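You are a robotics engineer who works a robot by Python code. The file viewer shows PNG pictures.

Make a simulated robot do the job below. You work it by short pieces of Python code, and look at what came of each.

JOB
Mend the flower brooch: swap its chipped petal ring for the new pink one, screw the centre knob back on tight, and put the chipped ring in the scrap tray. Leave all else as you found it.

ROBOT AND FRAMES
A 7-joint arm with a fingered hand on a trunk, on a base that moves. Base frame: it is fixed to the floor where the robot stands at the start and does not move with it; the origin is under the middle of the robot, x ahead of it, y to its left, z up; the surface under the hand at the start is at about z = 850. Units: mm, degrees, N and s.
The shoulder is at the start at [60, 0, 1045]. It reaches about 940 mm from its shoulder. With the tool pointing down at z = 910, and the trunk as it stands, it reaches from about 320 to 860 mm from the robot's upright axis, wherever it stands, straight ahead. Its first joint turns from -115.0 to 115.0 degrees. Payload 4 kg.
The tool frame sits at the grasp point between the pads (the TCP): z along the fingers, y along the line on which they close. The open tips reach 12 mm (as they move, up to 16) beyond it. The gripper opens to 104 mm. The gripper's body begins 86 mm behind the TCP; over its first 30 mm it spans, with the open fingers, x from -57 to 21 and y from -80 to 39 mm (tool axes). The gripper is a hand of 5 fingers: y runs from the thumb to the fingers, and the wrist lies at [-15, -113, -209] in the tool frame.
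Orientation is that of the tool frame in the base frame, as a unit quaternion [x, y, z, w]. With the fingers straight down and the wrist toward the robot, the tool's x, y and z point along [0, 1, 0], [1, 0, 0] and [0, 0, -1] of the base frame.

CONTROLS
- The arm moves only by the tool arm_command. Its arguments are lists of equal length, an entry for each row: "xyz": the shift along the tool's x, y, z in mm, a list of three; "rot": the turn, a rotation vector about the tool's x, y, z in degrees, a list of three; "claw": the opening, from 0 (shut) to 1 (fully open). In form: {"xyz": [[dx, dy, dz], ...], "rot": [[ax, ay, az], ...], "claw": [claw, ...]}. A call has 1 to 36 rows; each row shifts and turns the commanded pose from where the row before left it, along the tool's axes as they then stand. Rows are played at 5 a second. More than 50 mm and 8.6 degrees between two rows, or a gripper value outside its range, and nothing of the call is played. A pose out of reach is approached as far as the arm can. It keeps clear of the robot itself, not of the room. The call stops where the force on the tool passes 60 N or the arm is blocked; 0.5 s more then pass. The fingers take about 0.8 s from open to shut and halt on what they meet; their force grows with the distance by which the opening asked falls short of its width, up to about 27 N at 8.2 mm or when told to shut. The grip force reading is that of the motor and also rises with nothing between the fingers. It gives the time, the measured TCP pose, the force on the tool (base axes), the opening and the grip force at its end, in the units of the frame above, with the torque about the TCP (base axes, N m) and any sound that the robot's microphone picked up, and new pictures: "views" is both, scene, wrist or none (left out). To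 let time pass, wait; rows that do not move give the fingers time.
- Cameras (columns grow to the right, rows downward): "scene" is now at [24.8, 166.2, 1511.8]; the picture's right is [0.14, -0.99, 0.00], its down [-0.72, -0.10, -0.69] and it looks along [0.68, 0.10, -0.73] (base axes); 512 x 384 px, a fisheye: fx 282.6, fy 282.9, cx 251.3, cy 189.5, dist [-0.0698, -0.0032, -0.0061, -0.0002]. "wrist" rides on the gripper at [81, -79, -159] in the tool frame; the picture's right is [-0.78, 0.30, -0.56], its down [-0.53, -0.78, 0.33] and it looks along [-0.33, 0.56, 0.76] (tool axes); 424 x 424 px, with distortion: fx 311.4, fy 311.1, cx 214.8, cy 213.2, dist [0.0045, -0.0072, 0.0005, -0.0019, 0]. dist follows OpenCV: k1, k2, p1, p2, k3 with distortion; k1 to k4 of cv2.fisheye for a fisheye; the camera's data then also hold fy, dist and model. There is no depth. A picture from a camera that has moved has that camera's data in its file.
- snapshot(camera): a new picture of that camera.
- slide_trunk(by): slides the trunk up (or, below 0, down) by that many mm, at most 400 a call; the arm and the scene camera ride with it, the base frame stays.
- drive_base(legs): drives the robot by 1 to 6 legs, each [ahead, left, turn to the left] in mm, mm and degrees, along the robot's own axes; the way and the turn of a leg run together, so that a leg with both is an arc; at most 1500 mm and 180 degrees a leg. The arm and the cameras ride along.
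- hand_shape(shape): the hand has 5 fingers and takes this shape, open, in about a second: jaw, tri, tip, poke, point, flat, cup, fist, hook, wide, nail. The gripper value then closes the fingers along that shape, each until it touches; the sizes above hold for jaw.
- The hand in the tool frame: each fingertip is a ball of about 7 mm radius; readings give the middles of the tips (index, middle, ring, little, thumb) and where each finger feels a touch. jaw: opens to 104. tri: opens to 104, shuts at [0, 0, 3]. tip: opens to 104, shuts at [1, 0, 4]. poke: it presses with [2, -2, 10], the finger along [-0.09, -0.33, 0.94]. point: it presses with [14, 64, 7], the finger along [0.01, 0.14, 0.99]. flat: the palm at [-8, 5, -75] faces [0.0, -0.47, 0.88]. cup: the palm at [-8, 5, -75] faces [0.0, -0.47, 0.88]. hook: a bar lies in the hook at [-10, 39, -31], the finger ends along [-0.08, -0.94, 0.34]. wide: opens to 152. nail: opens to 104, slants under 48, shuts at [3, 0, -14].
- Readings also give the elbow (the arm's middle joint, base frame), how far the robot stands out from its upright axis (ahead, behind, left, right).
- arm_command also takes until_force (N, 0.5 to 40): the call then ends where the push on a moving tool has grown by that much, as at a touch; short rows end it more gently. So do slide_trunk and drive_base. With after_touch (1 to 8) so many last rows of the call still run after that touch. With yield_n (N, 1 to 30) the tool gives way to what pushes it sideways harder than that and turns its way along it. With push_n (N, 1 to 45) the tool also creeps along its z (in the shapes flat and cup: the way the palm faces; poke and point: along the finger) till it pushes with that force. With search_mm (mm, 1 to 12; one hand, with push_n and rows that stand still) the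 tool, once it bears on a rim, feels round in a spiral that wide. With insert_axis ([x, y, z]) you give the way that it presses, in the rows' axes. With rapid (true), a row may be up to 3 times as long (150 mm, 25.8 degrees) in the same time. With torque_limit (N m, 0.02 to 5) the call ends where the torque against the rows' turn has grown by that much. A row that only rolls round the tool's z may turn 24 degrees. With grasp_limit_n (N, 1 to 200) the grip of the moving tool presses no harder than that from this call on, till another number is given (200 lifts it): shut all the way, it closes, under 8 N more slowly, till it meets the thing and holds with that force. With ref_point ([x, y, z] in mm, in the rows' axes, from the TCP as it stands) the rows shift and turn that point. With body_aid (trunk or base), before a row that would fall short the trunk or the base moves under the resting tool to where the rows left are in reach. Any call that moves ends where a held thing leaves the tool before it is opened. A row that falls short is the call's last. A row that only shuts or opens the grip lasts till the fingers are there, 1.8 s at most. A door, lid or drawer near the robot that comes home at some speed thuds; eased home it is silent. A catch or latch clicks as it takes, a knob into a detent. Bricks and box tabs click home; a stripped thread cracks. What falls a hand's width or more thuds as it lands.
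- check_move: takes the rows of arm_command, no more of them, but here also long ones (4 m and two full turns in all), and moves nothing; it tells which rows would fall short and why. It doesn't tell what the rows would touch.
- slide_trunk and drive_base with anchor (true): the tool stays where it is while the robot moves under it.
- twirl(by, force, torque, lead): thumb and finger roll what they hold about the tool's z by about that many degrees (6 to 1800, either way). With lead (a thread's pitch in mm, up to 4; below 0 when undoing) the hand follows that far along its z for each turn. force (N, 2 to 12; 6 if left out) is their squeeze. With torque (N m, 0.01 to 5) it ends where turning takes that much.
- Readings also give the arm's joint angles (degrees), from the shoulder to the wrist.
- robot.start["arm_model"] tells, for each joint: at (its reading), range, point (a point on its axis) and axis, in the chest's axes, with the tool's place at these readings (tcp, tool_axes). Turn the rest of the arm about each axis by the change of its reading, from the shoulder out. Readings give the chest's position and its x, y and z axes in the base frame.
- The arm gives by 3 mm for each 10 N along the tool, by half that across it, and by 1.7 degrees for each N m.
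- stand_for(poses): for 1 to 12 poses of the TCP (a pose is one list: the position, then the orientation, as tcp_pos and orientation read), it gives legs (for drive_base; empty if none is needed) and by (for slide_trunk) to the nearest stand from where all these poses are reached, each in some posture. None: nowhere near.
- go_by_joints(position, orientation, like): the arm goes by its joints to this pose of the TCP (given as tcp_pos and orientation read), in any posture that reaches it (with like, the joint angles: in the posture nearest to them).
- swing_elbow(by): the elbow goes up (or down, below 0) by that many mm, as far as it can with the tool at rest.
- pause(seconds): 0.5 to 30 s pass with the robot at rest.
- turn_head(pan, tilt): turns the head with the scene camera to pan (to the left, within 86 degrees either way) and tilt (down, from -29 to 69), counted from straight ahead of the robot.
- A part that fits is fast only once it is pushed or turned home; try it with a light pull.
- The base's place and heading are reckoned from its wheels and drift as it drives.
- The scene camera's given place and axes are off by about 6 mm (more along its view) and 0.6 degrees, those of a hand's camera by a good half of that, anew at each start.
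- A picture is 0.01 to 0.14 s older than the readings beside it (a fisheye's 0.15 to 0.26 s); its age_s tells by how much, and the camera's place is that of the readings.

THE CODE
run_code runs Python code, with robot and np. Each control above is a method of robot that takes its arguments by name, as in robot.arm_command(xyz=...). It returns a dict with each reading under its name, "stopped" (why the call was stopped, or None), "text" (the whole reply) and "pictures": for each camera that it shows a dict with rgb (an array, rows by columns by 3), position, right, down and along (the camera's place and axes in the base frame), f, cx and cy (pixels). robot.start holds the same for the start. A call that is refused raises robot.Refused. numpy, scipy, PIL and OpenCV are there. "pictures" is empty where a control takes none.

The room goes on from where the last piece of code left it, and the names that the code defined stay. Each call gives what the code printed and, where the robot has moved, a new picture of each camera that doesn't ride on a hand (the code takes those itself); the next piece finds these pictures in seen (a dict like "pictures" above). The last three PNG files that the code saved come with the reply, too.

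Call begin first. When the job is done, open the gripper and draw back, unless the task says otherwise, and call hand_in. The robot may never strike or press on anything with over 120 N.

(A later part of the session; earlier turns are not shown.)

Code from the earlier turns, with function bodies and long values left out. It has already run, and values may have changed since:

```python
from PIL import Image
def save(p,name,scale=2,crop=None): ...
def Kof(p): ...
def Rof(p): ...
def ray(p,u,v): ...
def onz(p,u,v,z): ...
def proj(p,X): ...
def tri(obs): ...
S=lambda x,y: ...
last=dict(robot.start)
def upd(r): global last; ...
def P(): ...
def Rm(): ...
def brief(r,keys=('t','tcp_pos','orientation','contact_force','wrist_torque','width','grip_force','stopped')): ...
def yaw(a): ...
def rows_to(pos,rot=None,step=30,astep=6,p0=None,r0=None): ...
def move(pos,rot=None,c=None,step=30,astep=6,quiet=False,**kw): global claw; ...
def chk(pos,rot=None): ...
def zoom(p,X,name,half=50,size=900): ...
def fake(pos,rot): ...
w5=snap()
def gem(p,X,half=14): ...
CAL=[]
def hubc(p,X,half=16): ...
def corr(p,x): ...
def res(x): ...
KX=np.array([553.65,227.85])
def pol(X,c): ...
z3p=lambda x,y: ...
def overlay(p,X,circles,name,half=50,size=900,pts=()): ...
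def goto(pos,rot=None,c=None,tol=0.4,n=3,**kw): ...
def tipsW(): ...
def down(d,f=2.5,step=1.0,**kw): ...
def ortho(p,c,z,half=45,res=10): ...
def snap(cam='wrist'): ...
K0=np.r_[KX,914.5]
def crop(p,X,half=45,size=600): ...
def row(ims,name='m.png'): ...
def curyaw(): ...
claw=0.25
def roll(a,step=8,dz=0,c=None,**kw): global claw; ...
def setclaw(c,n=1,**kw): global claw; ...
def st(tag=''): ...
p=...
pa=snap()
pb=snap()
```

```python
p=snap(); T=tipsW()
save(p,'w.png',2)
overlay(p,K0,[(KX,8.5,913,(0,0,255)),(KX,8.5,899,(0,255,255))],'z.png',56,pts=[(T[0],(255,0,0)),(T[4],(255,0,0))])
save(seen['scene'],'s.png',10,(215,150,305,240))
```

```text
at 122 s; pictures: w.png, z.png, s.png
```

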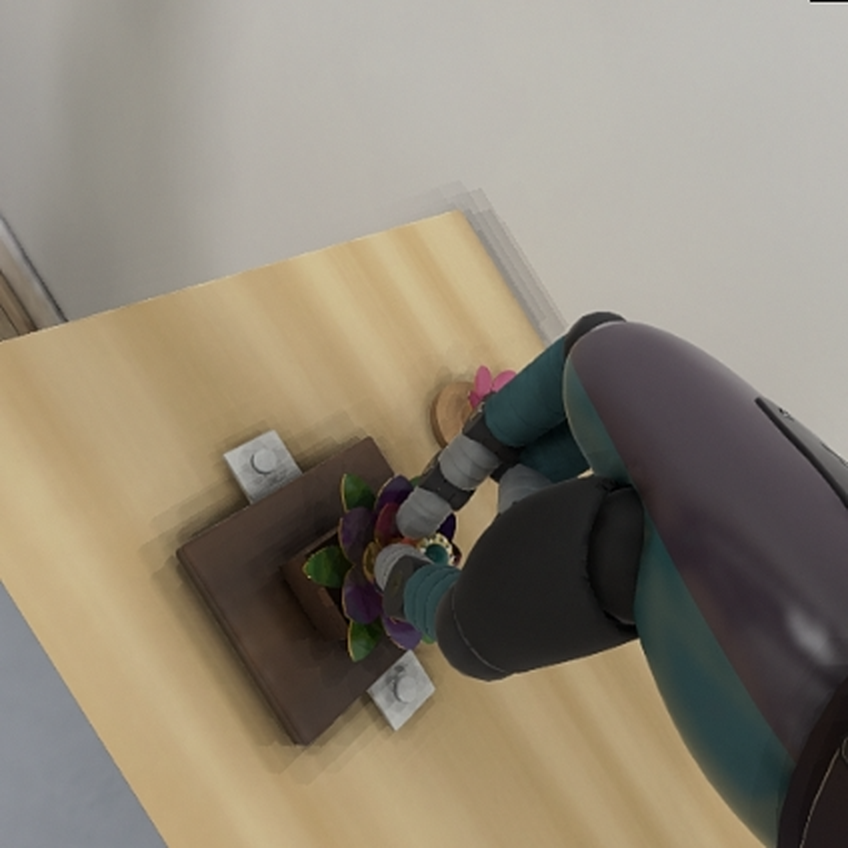

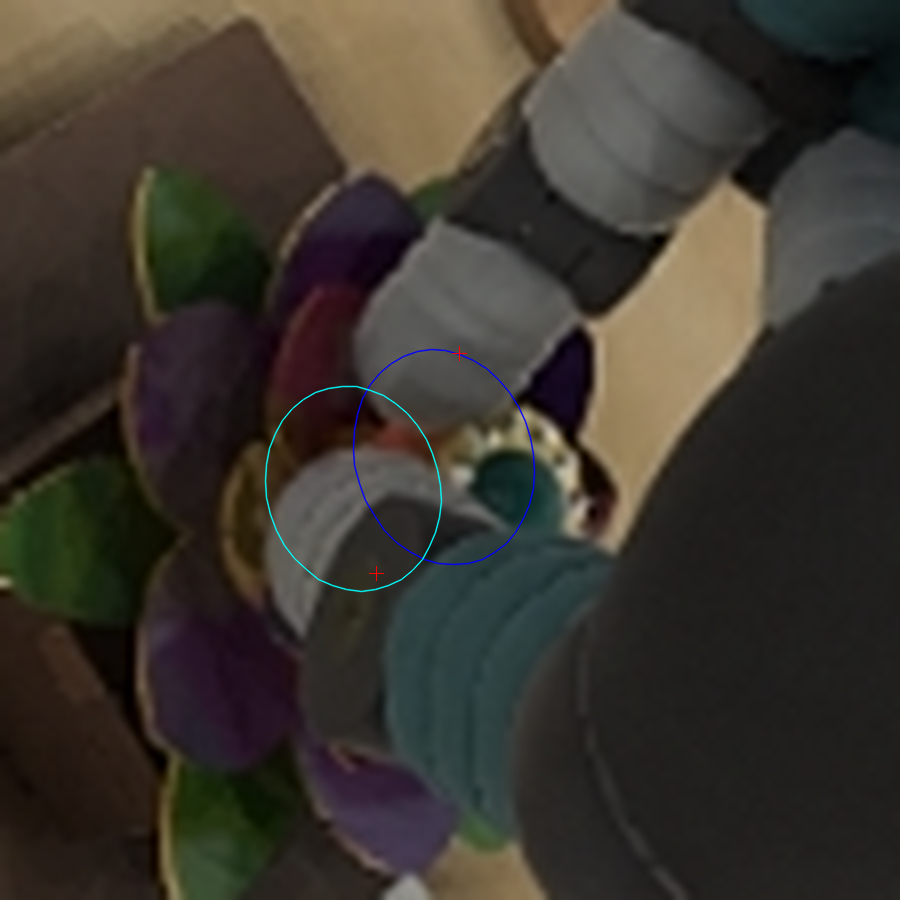

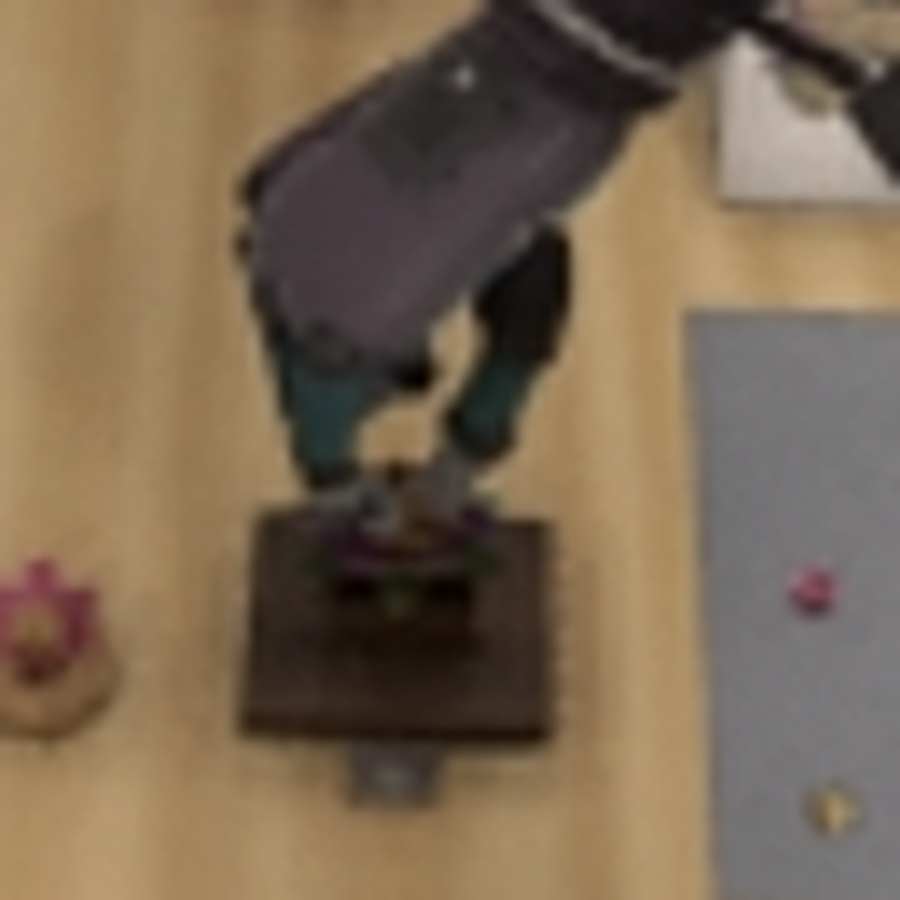

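```python
leaf=lambda a:np.r_[KX+34.3*np.array([np.cos(np.radians(a)),np.sin(np.radians(a))]),892.4]
zz=overlay(p,K0-[0,0,15],[],'z.png',70,pts=[(leaf(6+60*k),(255,0,0)) for k in range(6)]+[(K0,(0,0,255))])
print(proj(p,[leaf(6+60*k) for k in range(6)]))
```

```text
[[219.01 320.2 ]
 [232.3  275.77]
 [208.22 236.83]
 [166.39 235.37]
 [145.25 280.38]
 [174.24 326.95]]
at 122 s; pictures: z.png
```

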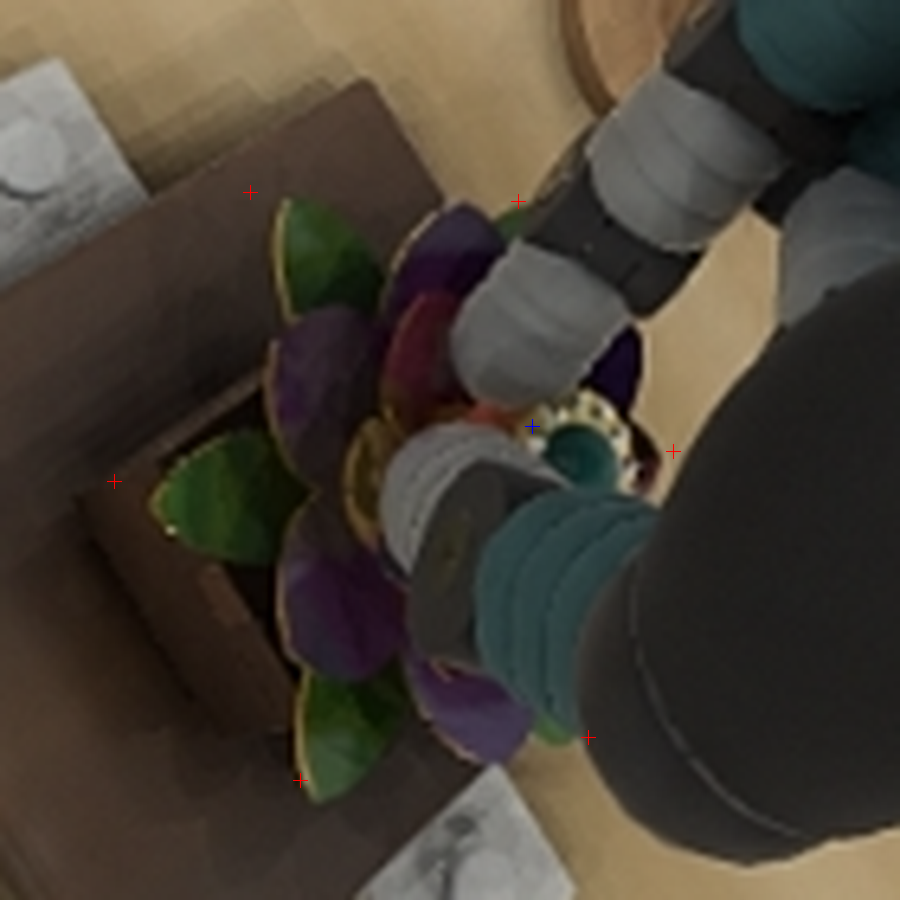

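```python
cl=list(np.linspace(0.06,0.26,12))
r=upd(robot.arm_command(xyz=[[0,0,0]]*12,rot=[[0,0,0]]*12,claw=cl)); claw=0.26; st(); 
p=snap()
zz=overlay(p,K0-[0,0,15],[],'z.png',70,pts=[(leaf(6+60*k),(255,0,0)) for k in range(6)]+[(K0,(0,0,255))])
```

```text
t 125.7 p [554.  224.8 918.5] yaw 126.0 F [-0.4, 0.1, -0.5] T [0.01, 0.01, 0.02] w 27.5 g 0.1 tips [0.1, 20.2, 3.7] [0.2, -21.4, 3.3] touch []
at 126 s; pictures: scene, z.png
```

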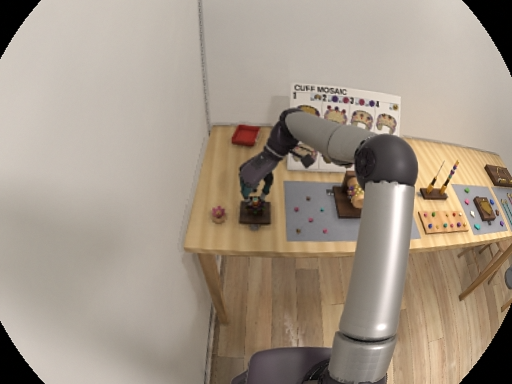

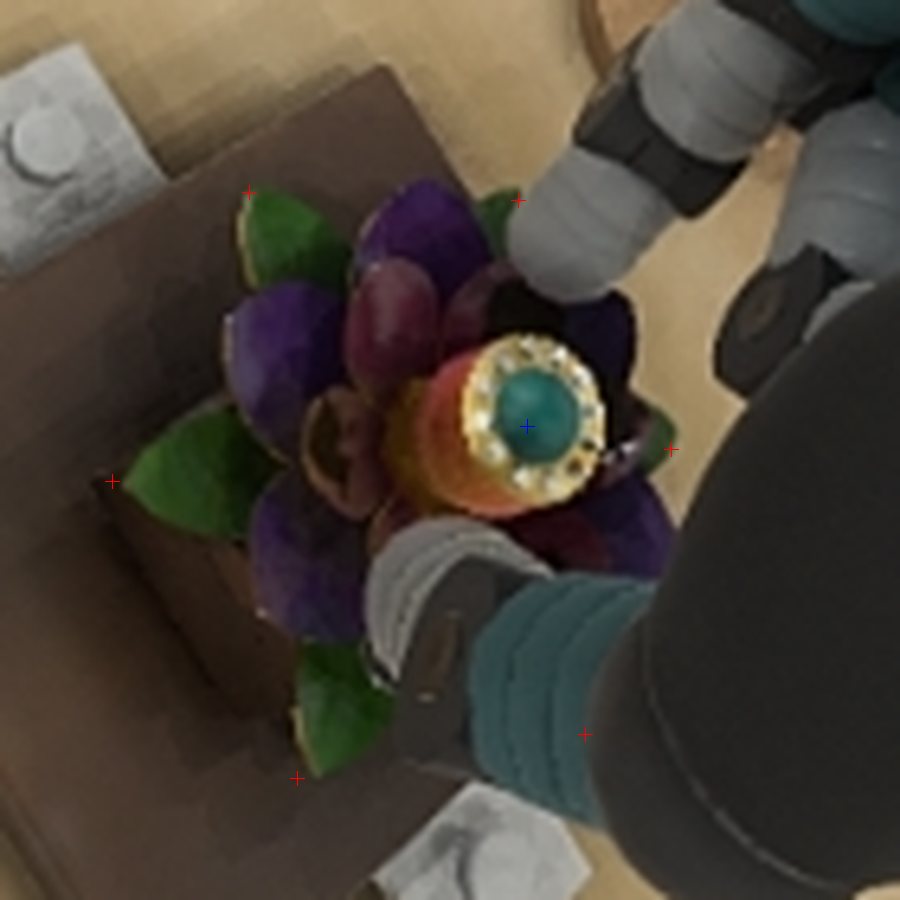

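```python
move(np.r_[KX,950],yaw(126),step=10,quiet=True)
V=[]
for a in (126,66,6):
    goto(np.r_[KX,952],yaw(a),n=1); V.append(snap())
print(tri([(p,*gem(p,K0)) for p in V]))
ims=[]
for i,p in enumerate(V):
    overlay(p,K0-[0,0,15],[],'z.png',55,600,pts=[(leaf(6+60*k),(255,0,0)) for k in range(6)]+[(K0,(0,0,255))]); ims.append(np.array(Image.open('z.png')))
row(ims)
r=upd(robot.hand_shape(shape='tri')); print(r['fingertips'])
for c in (0.4,0.25,0.16,0.1):
    setclaw(c,grasp_limit_n=200); print(c,last['width'],last['fingertips'])
```

```text
{'t': 128.7, 'tcp_pos': [554.0, 225.5, 952.5], 'orientation': [-0.306, 0.952, 0.001, -0.001], 'contact_force': [-0.5, 0.5, -0.5], 'wrist_torque': [0.06, 0.02, -0.01], 'width': 28.1, 'grip_force': 0.0, 'stopped': None}
{'t': 132.1, 'tcp_pos': [552.4, 227.5, 952.9], 'orientation': [0.208, 0.978, 0.0, -0.003], 'contact_force': [-0.1, -0.2, 0.6], 'wrist_torque': [-0.02, 0.05, -0.01], 'width': 28.1, 'grip_force': 0.0, 'stopped': None}
{'t': 135.4, 'tcp_pos': [553.0, 227.4, 950.0], 'orientation': [0.669, 0.743, -0.002, 0.002], 'contact_force': [0.2, -0.1, 0.4], 'wrist_torque': [-0.02, 0.0, 0.02], 'width': 28.1, 'grip_force': 0.0, 'stopped': None}
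(array([554.83, 227.66, 912.1 ]), [0.43, 0.9, 0.56])
[[7.4, 53.5, 4.3], [-7.8, 53.2, 3.4], [-24.7, -6.8, -55.7], [-35.6, -7.7, -61.6], [0.2, -58.6, 1.9]]
0.4 40.4 [[7.9, 26.6, 3.9], [-9.2, 27.9, 4.3], [-24.4, -6.9, -54.7], [-37.4, -8.0, -62.4], [1.1, -26.1, 2.9]]
0.25 25.2 [[7.6, 20.1, 4.1], [-9.4, 20.5, 4.3], [-24.4, -6.9, -54.7], [-35.3, -7.6, -61.5], [0.0, -20.2, 3.5]]
0.16 14.7 [[7.8, 15.1, 4.1], [-9.0, 15.6, 3.4], [-24.4, -6.9, -54.7], [-36.4, -7.8, -61.7], [0.7, -15.9, 3.2]]
0.1 12.0 [[8.8, 12.7, 3.8], [-8.6, 12.6, 2.8], [-24.4, -6.9, -54.7], [-37.4, -8.2, -61.2], [-0.8, -11.3, 3.0]]
at 141 s; pictures: scene, z.png, m.png
```

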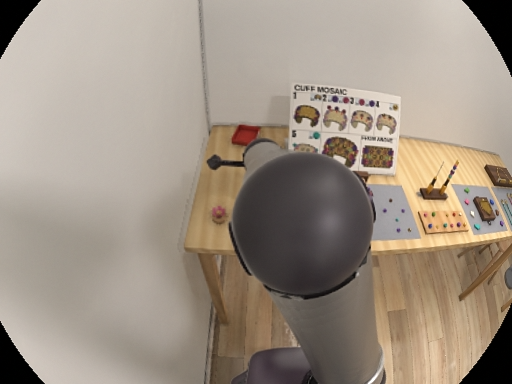

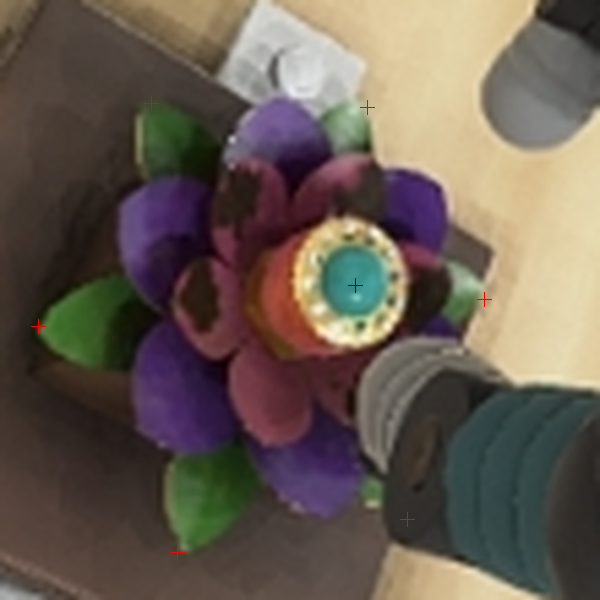

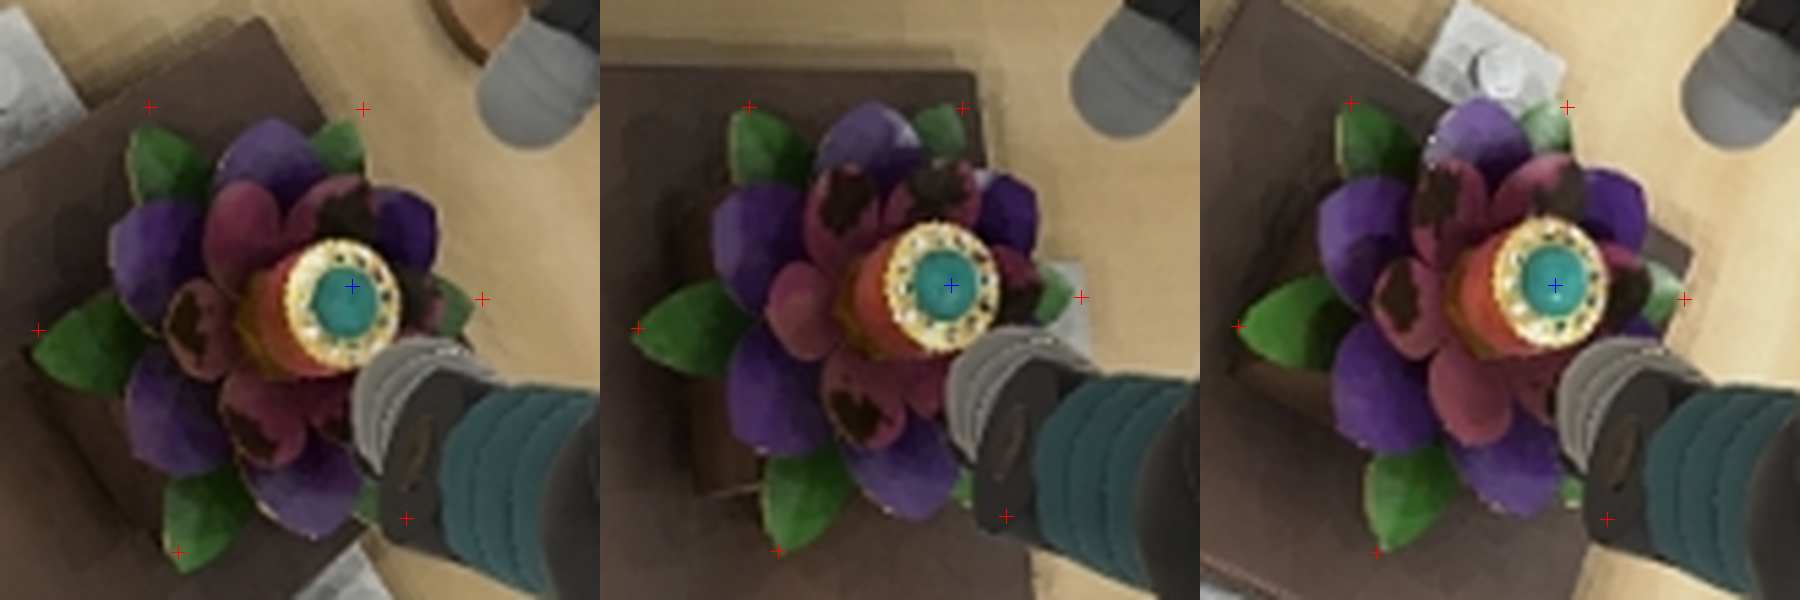

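```python
def vis(Xtrue=None):
    p=snap(); g=onz(p,*gem(p,K0),K0[2]); return p,g
def at(a,z,oy=-1.2,ox=0.5): return np.r_[KX,z]+yaw(a).apply([ox,oy,0])
goto(at(6,928),yaw(6),c=0.225)
p,g=vis(); print('gem',g)
goto(at(6,914.7),yaw(6),step=4,until_force=3,n=1)
p,g=vis(); print('gem',g); st('open')
setclaw(0.0,n=2,grasp_limit_n=10); st('shut')
ims=[crop(p,K0,35,450)]
pa=snap(); ims.append(crop(pa,K0,35,450))
for i in range(2):
    roll(15,step=5); st('roll'); ims.append(crop(snap(),K0,35,450))
row(ims)
```

```text
{'t': 143.5, 'tcp_pos': [552.3, 229.0, 927.7], 'orientation': [0.669, 0.743, 0.001, 0.0], 'contact_force': [-0.3, 0.6, 0.1], 'wrist_torque': [0.02, 0.0, 0.02], 'width': 24.5, 'grip_force': 0.0, 'stopped': None}
gem [553.19 228.2  914.5 ]
{'t': 145.4, 'tcp_pos': [553.1, 229.7, 913.9], 'orientation': [0.669, 0.743, 0.001, 0.0], 'contact_force': [-0.5, 0.8, 3.0], 'wrist_torque': [-0.02, 0.03, 0.01], 'width': 25.0, 'grip_force': 0.1, 'stopped': None}
gem [553.72 229.22 914.5 ]
open t 145.4 p [553.1 229.7 913.9] yaw 6.0 F [-0.5, 0.8, 3.0] T [-0.02, 0.03, 0.01] w 25.0 g 0.1 tips [9.3, 18.6, 4.0] [-0.1, -19.7, 3.3] touch [[-2.0, -19.1, 8.3]]  
shut t 146.7 p [553.4 229.6 914.2] yaw 5.8 F [-0.7, 0.7, 3.9] T [0.02, 0.07, -0.03] w 15.8 g 9.6 tips [9.6, 14.2, 3.7] [0.9, -16.3, 3.0] touch [[11.9, 13.5, 11.6], [-4.6, 10.3, 3.4], [-1.4, -18.8, 10.1]]  
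roll t 147.9 p [554.1 227.6 914.2] yaw 20.5 F [0.8, -0.2, 1.9] T [0.06, 0.02, -0.2] w 16.0 g 10.3 tips [7.9, 15.1, 4.8] [4.1, -14.6, 3.0] touch [[9.8, 15.7, 10.5], [-5.2, 7.3, 2.3], [0.8, -18.9, 10.3]]  
roll t 149.4 p [554.6 227.5 913.8] yaw 35.6 F [3.8, -2.2, 1.5] T [0.0, -0.1, -0.16] w 15.4 g 9.9 tips [8.0, 16.6, 5.4] [3.5, -12.6, 1.6] touch [[10.2, 18.6, 10.5], [-5.0, 6.7, 3.3], [1.8, -11.8, 6.8]]
at 149 s; pictures: scene, m.png
```

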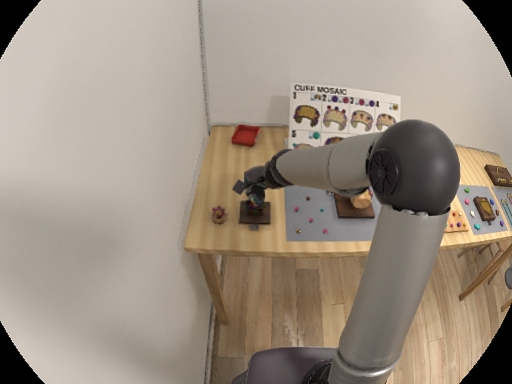

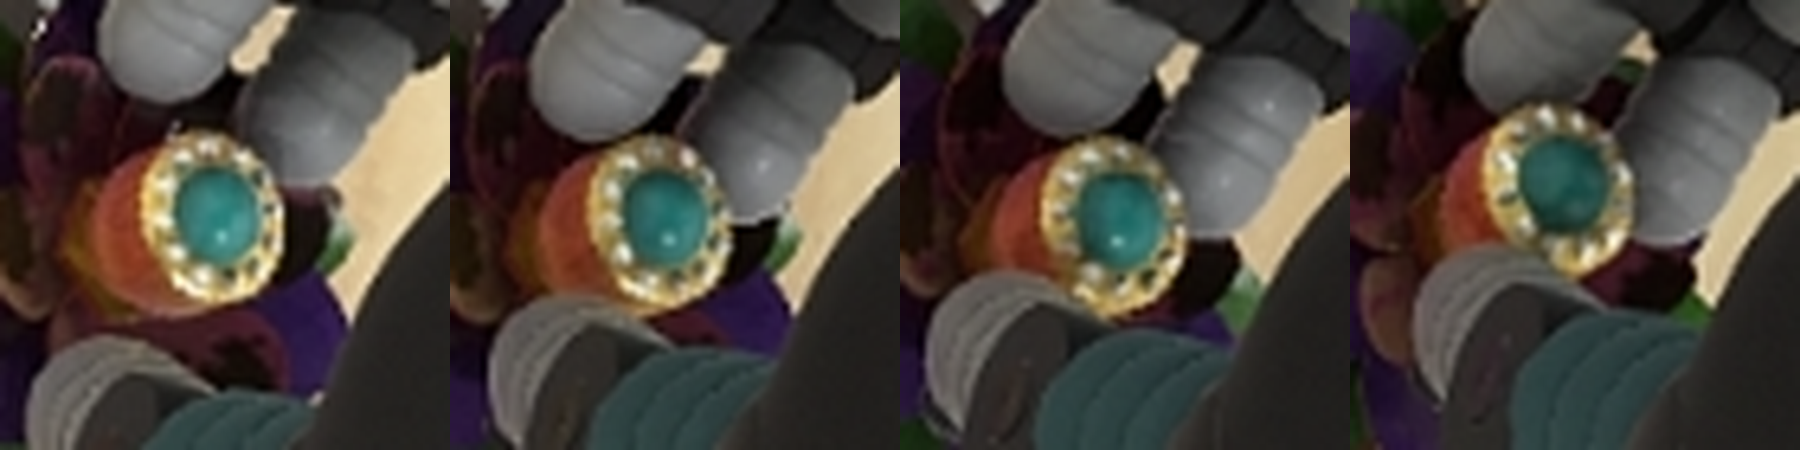

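```python
r=upd(robot.arm_command(xyz=[[0,0,0]]*2+[[0,0,-1.5]]*3,rot=[[0,0,0]]*5,claw=[0.17,0.2,0.22,0.23,0.24])); claw=0.24; st()
move(P()+[0,0,30],step=10,quiet=True)
def sideview():
    move([440,205.6,950],yaw(5),quiet=True)
    goto([440,205.6,883.3],yaw(5),n=1)
    p=snap()
    move([440,205.6,950],yaw(5),quiet=True)
    return p
sv=sideview()
row([crop(w5,K0-[0,0,13],32,800),crop(sv,K0-[0,0,10],32,800)])
```

```text
t 151.8 p [551.3 228.2 917. ] yaw 35.8 F [-0.3, -0.1, 0.1] T [-0.02, -0.03, -0.02] w 25.0 g 0.1 tips [9.2, 19.6, 4.1] [-0.2, -21.2, 3.7] touch [[-11.9, 20.4, 11.9]]  
{'t': 156.5, 'tcp_pos': [439.9, 205.9, 884.6], 'orientation': [0.673, 0.74, 0.0, -0.003], 'contact_force': [-0.7, 0.3, -0.1], 'wrist_torque': [-0.02, 0.01, 0.06], 'width': 24.4, 'grip_force': 0.1, 'stopped': None}
at 158 s; pictures: scene, m.png
```

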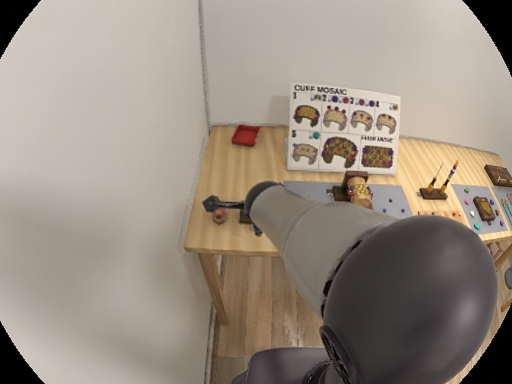

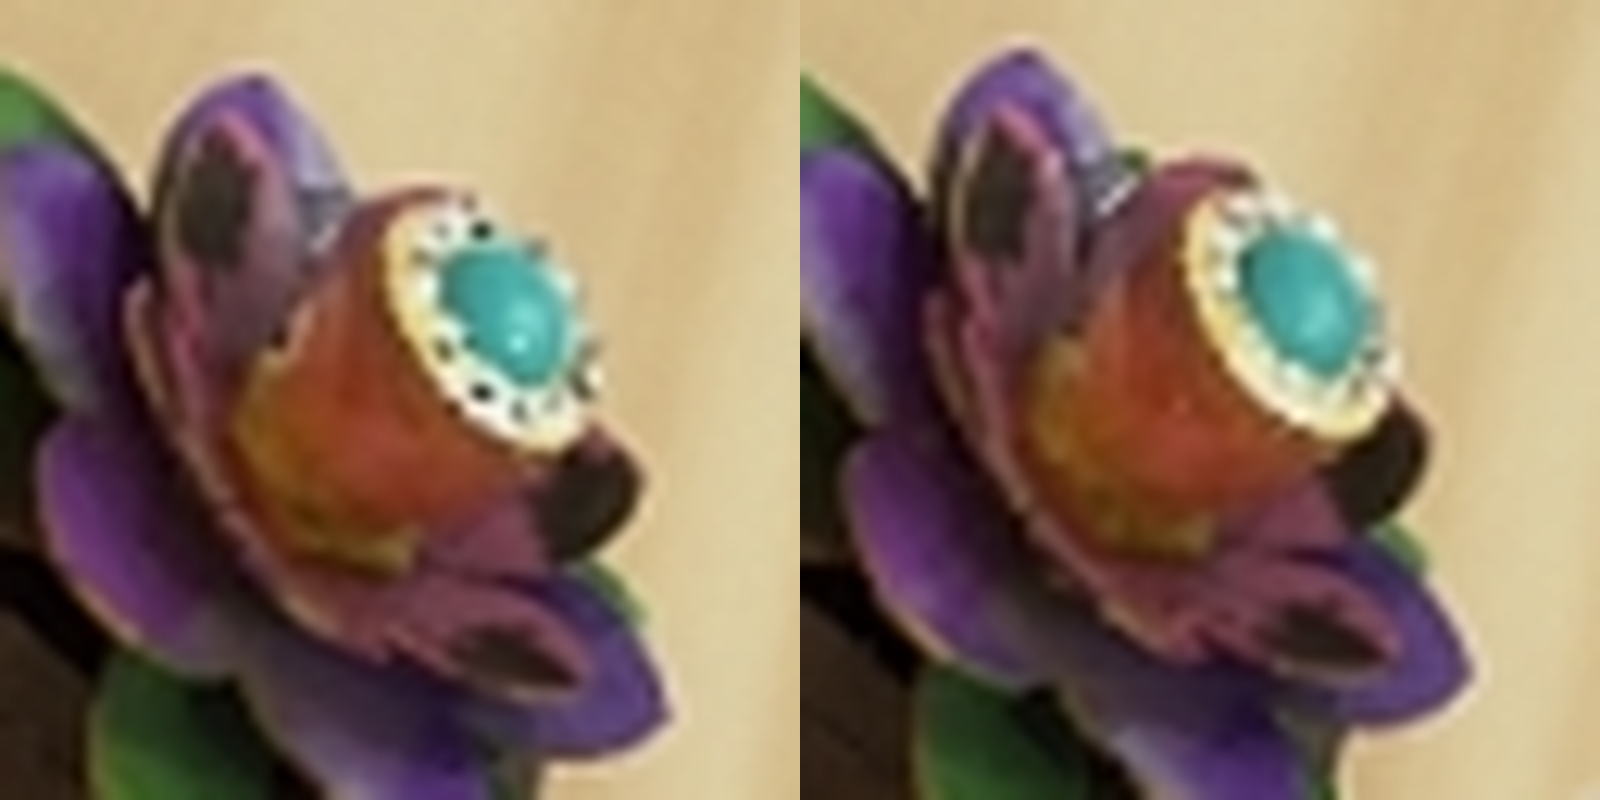

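```python
goto(at(6,930),yaw(6),c=0.225,n=1)
p,g=vis(); print('gem',g)
goto(at(6,916.2),yaw(6),step=4,n=2)
p,g=vis(); print('gem',g); st('open')
setclaw(0.0,n=2,grasp_limit_n=8); st('shut')
ims=[crop(p,K0,45,450)]
pa=snap(); ims.append(crop(pa,K0,45,450))
for i in range(2):
    roll(45,step=6); st('roll'); ims.append(crop(snap(),K0,45,450))
row(ims)
```

```text
{'t': 159.6, 'tcp_pos': [553.9, 227.5, 928.5], 'orientation': [0.668, 0.744, -0.001, 0.001], 'contact_force': [0.3, 0.6, -0.7], 'wrist_torque': [-0.04, 0.03, -0.02], 'width': 23.2, 'grip_force': 0.0, 'stopped': None}
gem [554.78 228.99 914.5 ]
{'t': 162.2, 'tcp_pos': [552.2, 228.8, 918.9], 'orientation': [0.671, 0.741, -0.003, 0.001], 'contact_force': [1.2, 0.7, 0.5], 'wrist_torque': [0.01, -0.02, -0.03], 'width': 23.2, 'grip_force': 0.1, 'stopped': None}
gem [552.55 229.54 914.5 ]
open t 162.2 p [552.2 228.8 918.9] yaw 5.7 F [1.2, 0.7, 0.5] T [0.01, -0.02, -0.03] w 23.2 g 0.1 tips [8.6, 19.0, 4.0] [0.6, -20.2, 2.9] touch []  
shut t 163.9 p [552.1 229.  919. ] yaw 5.8 F [-0.2, 0.3, 0.3] T [0.0, -0.03, 0.0] w 9.0 g 6.3 tips [9.1, 9.4, 4.0] [-0.6, -12.7, 3.3] touch [[4.4, 7.5, 4.0], [-5.9, 8.4, 4.7], [-1.4, -7.2, 3.0]]  
roll t 166.1 p [552.9 226.9 917.3] yaw 50.8 F [3.2, -2.0, 0.5] T [-0.03, 0.0, -0.1] w 9.4 g 8.2 tips [9.1, 9.4, 4.0] [2.7, -12.4, 2.5] touch [[5.1, 7.4, 3.3], [-6.0, 8.5, 8.8], [1.7, -5.8, 2.3]]  
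roll t 168.3 p [553.  227.2 917.7] yaw 95.8 F [1.3, -1.0, 0.5] T [-0.05, 0.0, -0.01] w 9.3 g 8.2 tips [7.9, 9.9, 4.5] [-0.8, -11.9, 3.7] touch [[3.3, 6.9, 3.6], [-5.8, 8.3, 4.2], [-0.8, -6.8, 3.3]]
at 168 s; pictures: scene, m.png
```

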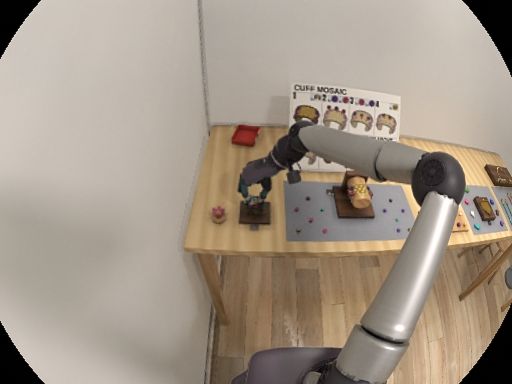

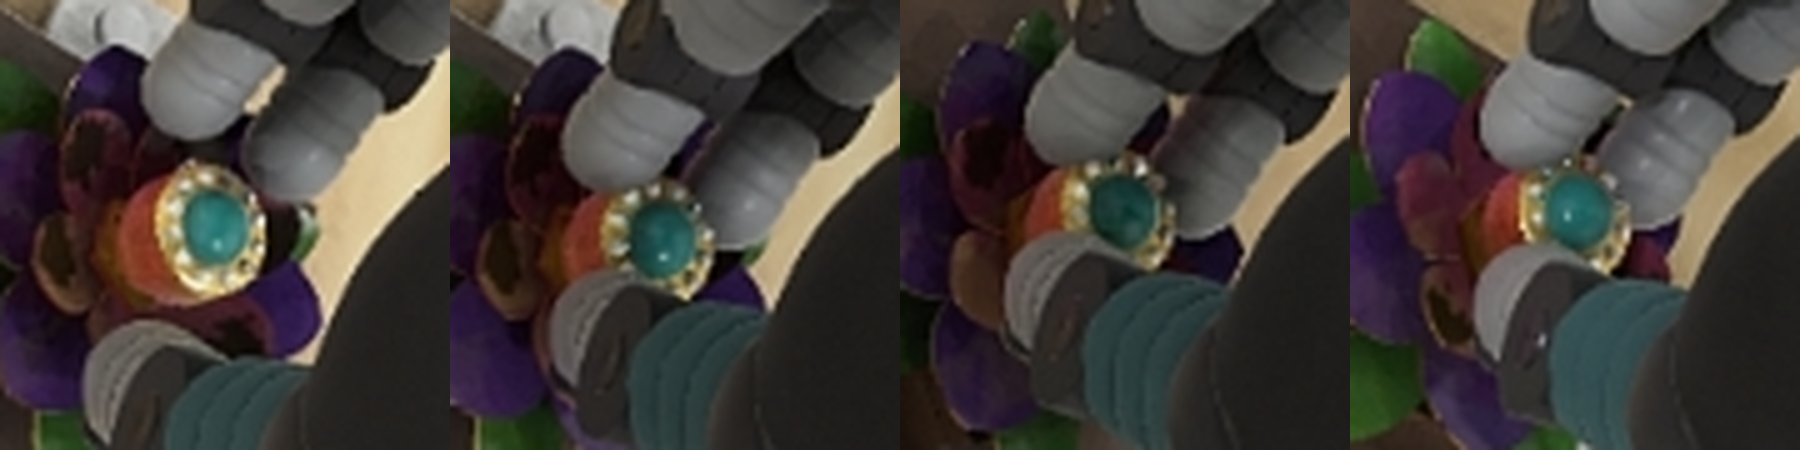

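```python
roll(30,step=6); st('roll')
def release(c=0.235):
    global claw
    r=upd(robot.arm_command(xyz=[[0,0,0]]*4,rot=[[0,0,0]]*4,claw=[0.1,0.15,0.19,c])); claw=c
def stroke(z,a0=6,a1=126,f=8,dz=0.3):
    # back with open fingers
    move(at(a0,z+0.5),yaw(a0),astep=8,quiet=True)
    p,g=vis(); st('open'); print('  gem',g[:2])
    setclaw(0.0,n=2,grasp_limit_n=f); st('shut'); pa=snap()
    roll(a1-a0,step=6,dz=dz); st('turned'); pb=snap()
    return p,pa,pb
release(); st('rel')
ps=stroke(917)
row([crop(q,K0,45,600) for q in ps])
```

```text
roll t 169.9 p [552.8 226.9 917.7] yaw 125.7 F [1.8, -1.9, 0.4] T [-0.02, -0.03, -0.12] w 9.3 g 8.1 tips [7.9, 9.9, 4.5] [-0.2, -12.8, 3.5] touch [[5.1, 5.7, 4.0], [-5.2, 7.3, 3.1], [-1.1, -7.8, 4.2]]  
rel t 171.9 p [551.8 228.  916.8] yaw 125.7 F [0.1, -0.2, 0.3] T [0.02, -0.03, -0.06] w 24.5 g 0.0 tips [7.6, 18.4, 3.9] [0.8, -20.0, 2.7] touch []  
open t 175.7 p [552.5 227.3 916.5] yaw 6.2 F [0.5, -1.6, 0.3] T [0.01, 0.02, 0.01] w 24.0 g 0.0 tips [9.0, 19.2, 4.5] [0.8, -20.0, 2.7] touch []  
  gem [553.49 228.58]
shut t 177.5 p [552.7 227.8 916.4] yaw 6.2 F [0.4, 0.3, 0.4] T [-0.03, 0.02, 0.03] w 10.5 g 5.6 tips [8.1, 9.5, 3.3] [-0.3, -14.1, 2.6] touch [[5.3, 5.7, 4.1], [-6.2, 8.1, 4.2], [-1.8, -8.9, 2.7]]  
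turned t 182.1 p [552.2 227.3 916.6] yaw 126.1 F [1.2, -1.3, 2.2] T [0.01, -0.05, -0.03] w 9.3 g 7.9 tips [8.9, 9.2, 2.9] [-0.5, -12.8, 3.4] touch [[4.2, 6.3, 3.5], [-5.8, 6.9, 3.9], [-0.2, -7.2, 3.4]]
at 182 s; pictures: scene, m.png
```

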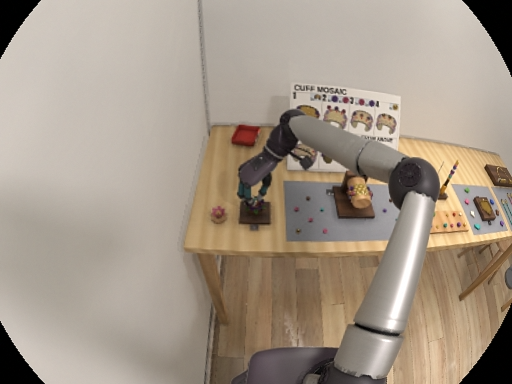

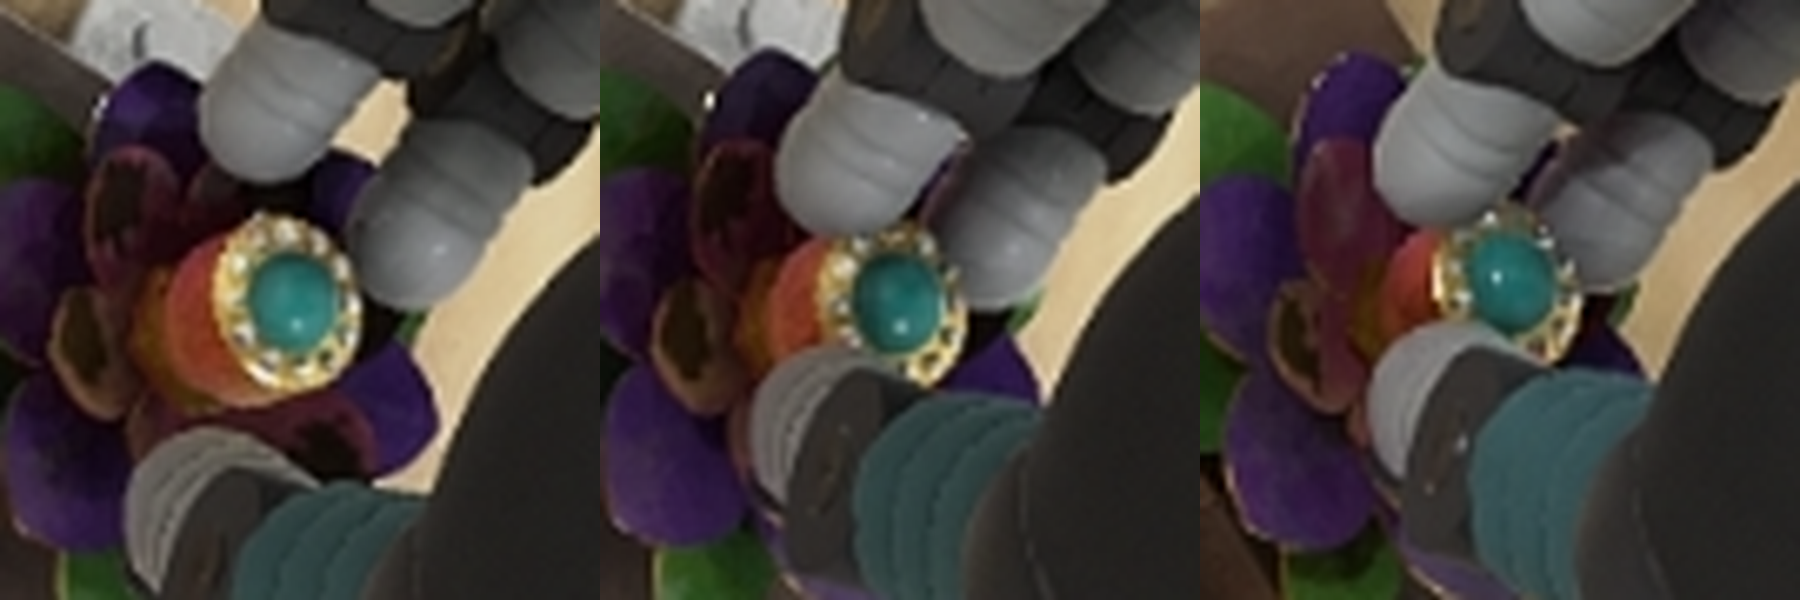

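```python
def lift(d,step=1.0,**kw):
    n=int(np.ceil(abs(d)/step)); v=Rm().inv().apply([0,0,d/n]).tolist()
    return upd(robot.arm_command(xyz=[v]*n,rot=[[0,0,0]]*n,claw=[claw]*n,**kw))
pa=snap(); lift(3); st('up'); pb=snap()
def fix(p,box=(130,215,250,335),s=7): return np.array(Image.fromarray(p['rgb']).crop(box).resize(((box[2]-box[0])*s,(box[3]-box[1])*s),Image.LANCZOS))
row([fix(pa),fix(pb)])
```

```text
up t 183.2 p [552.1 227.2 919.4] yaw 126.1 F [1.3, -0.6, -1.3] T [-0.03, -0.01, -0.03] w 10.1 g 5.6 tips [8.5, 9.7, 4.8] [0.1, -13.1, 2.1] touch [[4.3, 6.8, 3.9], [-5.6, 8.6, 4.2], [-0.2, -7.3, 3.3]]
at 183 s; pictures: scene, m.png
```

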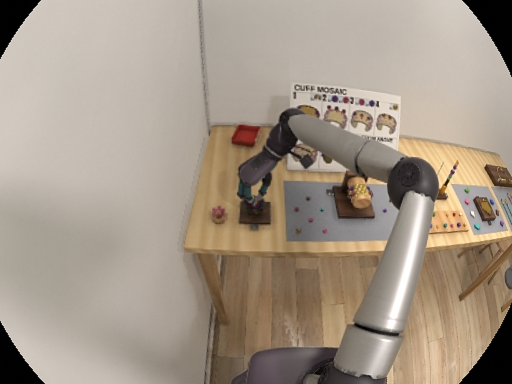

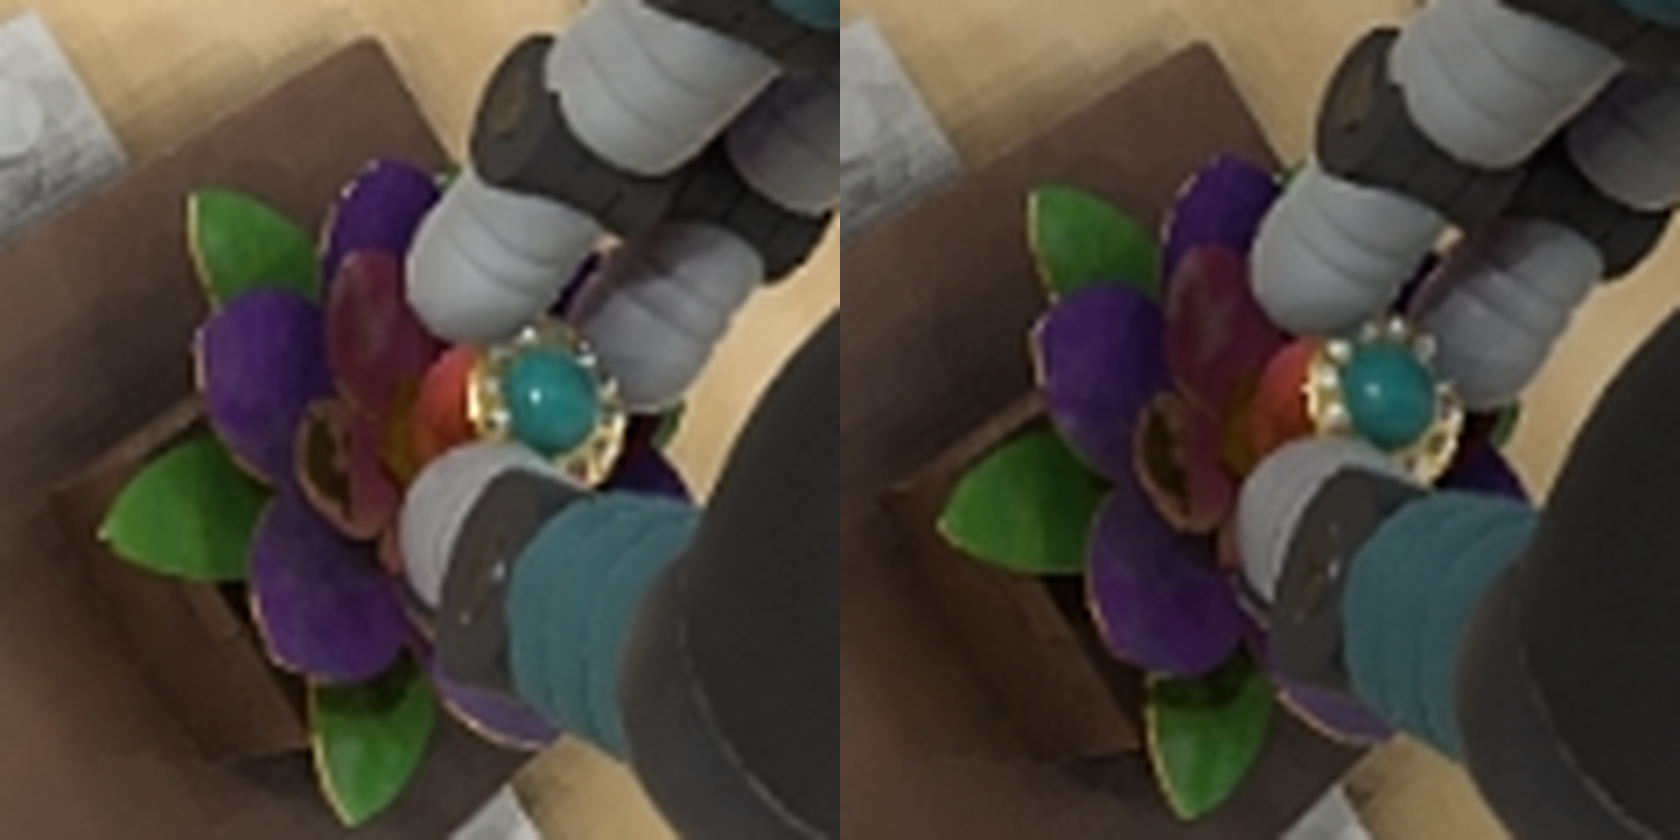

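```python
lift(-3); release(); st('rel')
ps=stroke(917.5); release()
ps2=stroke(918)
pa=snap(); lift(3); st('up'); pb=snap()
row([fix(q,s=5) for q in (ps[0],ps2[0])],'a.png')
row([fix(pa),fix(pb)])
```

```text
rel t 186.2 p [552.1 226.1 915.9] yaw 126.1 F [-1.2, -0.8, -0.4] T [-0.02, 0.03, -0.03] w 25.6 g 0.1 tips [9.4, 19.3, 3.9] [-0.6, -20.1, 2.3] touch []  
open t 190.1 p [553.6 229.9 918.3] yaw 6.0 F [0.7, 0.0, 0.9] T [0.01, -0.01, -0.03] w 26.2 g 0.1 tips [9.4, 19.3, 3.9] [-0.6, -20.1, 2.3] touch []  
  gem [555.1  228.04]
shut t 191.8 p [552.5 230.5 919.9] yaw 6.0 F [-0.2, 0.5, 0.4] T [0.0, -0.03, -0.02] w 10.7 g 5.4 tips [8.8, 8.0, 3.9] [0.4, -12.4, 2.9] touch [[4.6, 5.3, 3.2], [-6.1, 10.2, 3.8], [-0.7, -6.2, 4.3]]  
turned t 196.5 p [552.2 228.8 920.3] yaw 126.3 F [-0.8, -2.6, 3.1] T [-0.04, 0.02, -0.03] w 10.2 g 7.7 tips [7.9, 6.1, 2.5] [-1.0, -11.1, 3.0] touch [[1.9, 5.1, 3.2], [-7.6, 9.3, 4.8], [-2.0, -6.4, 3.7]]  
open t 203.2 p [549.4 233.5 918. ] yaw 5.8 F [1.3, 6.5, -0.1] T [0.16, -0.03, 0.17] w 24.3 g 0.1 tips [9.0, 17.8, 3.8] [-0.3, -19.6, 3.1] touch [[7.3, 18.4, 11.3], [-12.1, 19.5, 11.4]]  
  gem [555.48 219.75]
shut t 204.5 p [550.6 232.1 919.5] yaw 5.6 F [2.6, 3.0, 1.4] T [0.05, -0.01, 0.11] w 15.2 g 8.1 tips [8.1, 5.6, 3.1] [0.2, -8.4, 1.3] touch [[7.9, 6.8, 9.1], [-12.4, 18.3, 10.5], [2.3, -10.3, 8.4]]  
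turned t 206.3 p [552.5 229.7 920.3] yaw 32.5 F [2.8, 0.5, 1.9] T [0.01, -0.06, -0.09] w 11.2 g 7.6 tips [9.3, 7.9, 4.4] [4.0, -6.7, 1.2] touch [[10.4, 8.7, 11.2], [-5.3, 12.8, 8.2], [-0.5, -6.8, 9.6]] stopped in row 7: the held thing left the tool; the commanded pose is now the measured one 
up t 207.6 p [551.6 233.3 920.8] yaw 31.6 F [0.5, 1.8, 1.1] T [0.05, 0.0, -0.03] w 11.0 g 8.0 tips [9.0, 7.2, 3.7] [1.0, -4.7, 1.4] touch [[10.2, 7.7, 11.4], [-5.1, 11.3, 9.2], [-3.1, -6.2, 8.5]] stopped in row 3: the held thing left the tool; the commanded pose is now the measured one
at 209 s; pictures: scene, a.png, m.png
```

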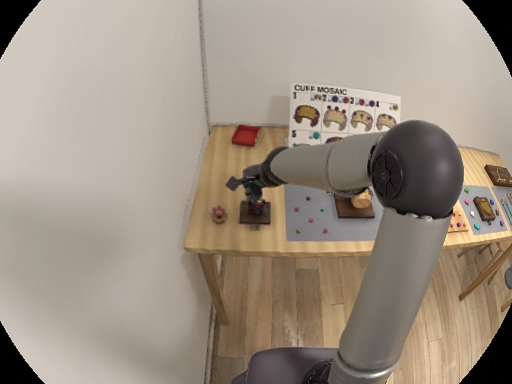

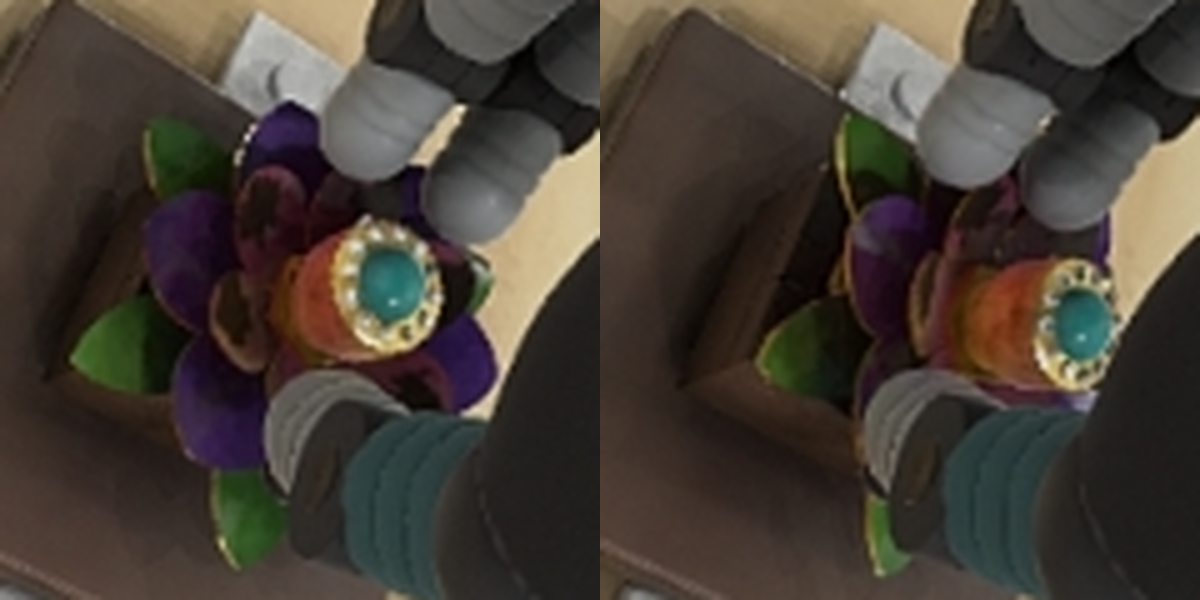

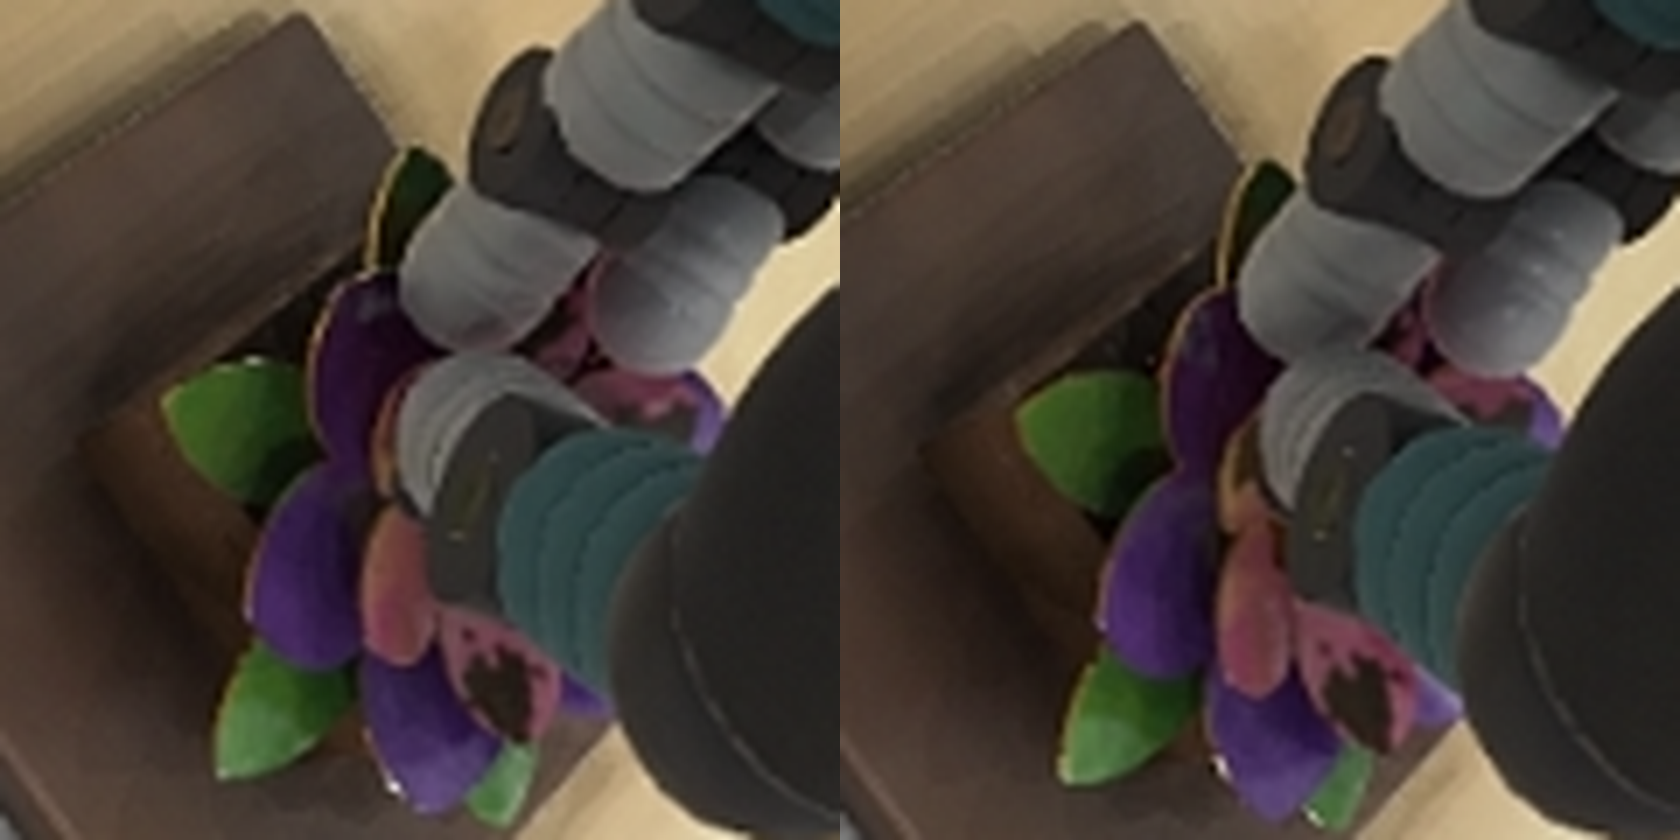

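```python
p=snap(); save(p,'w.png',2)
zz=overlay(p,K0-[0,0,15],[],'z.png',70,pts=[(leaf(6+60*k),(255,0,0)) for k in range(6)]+[(K0,(0,0,255))])
save(seen['scene'],'s.png',10,(215,160,305,250))
```

```text
at 211 s; pictures: w.png, z.png, s.png
```

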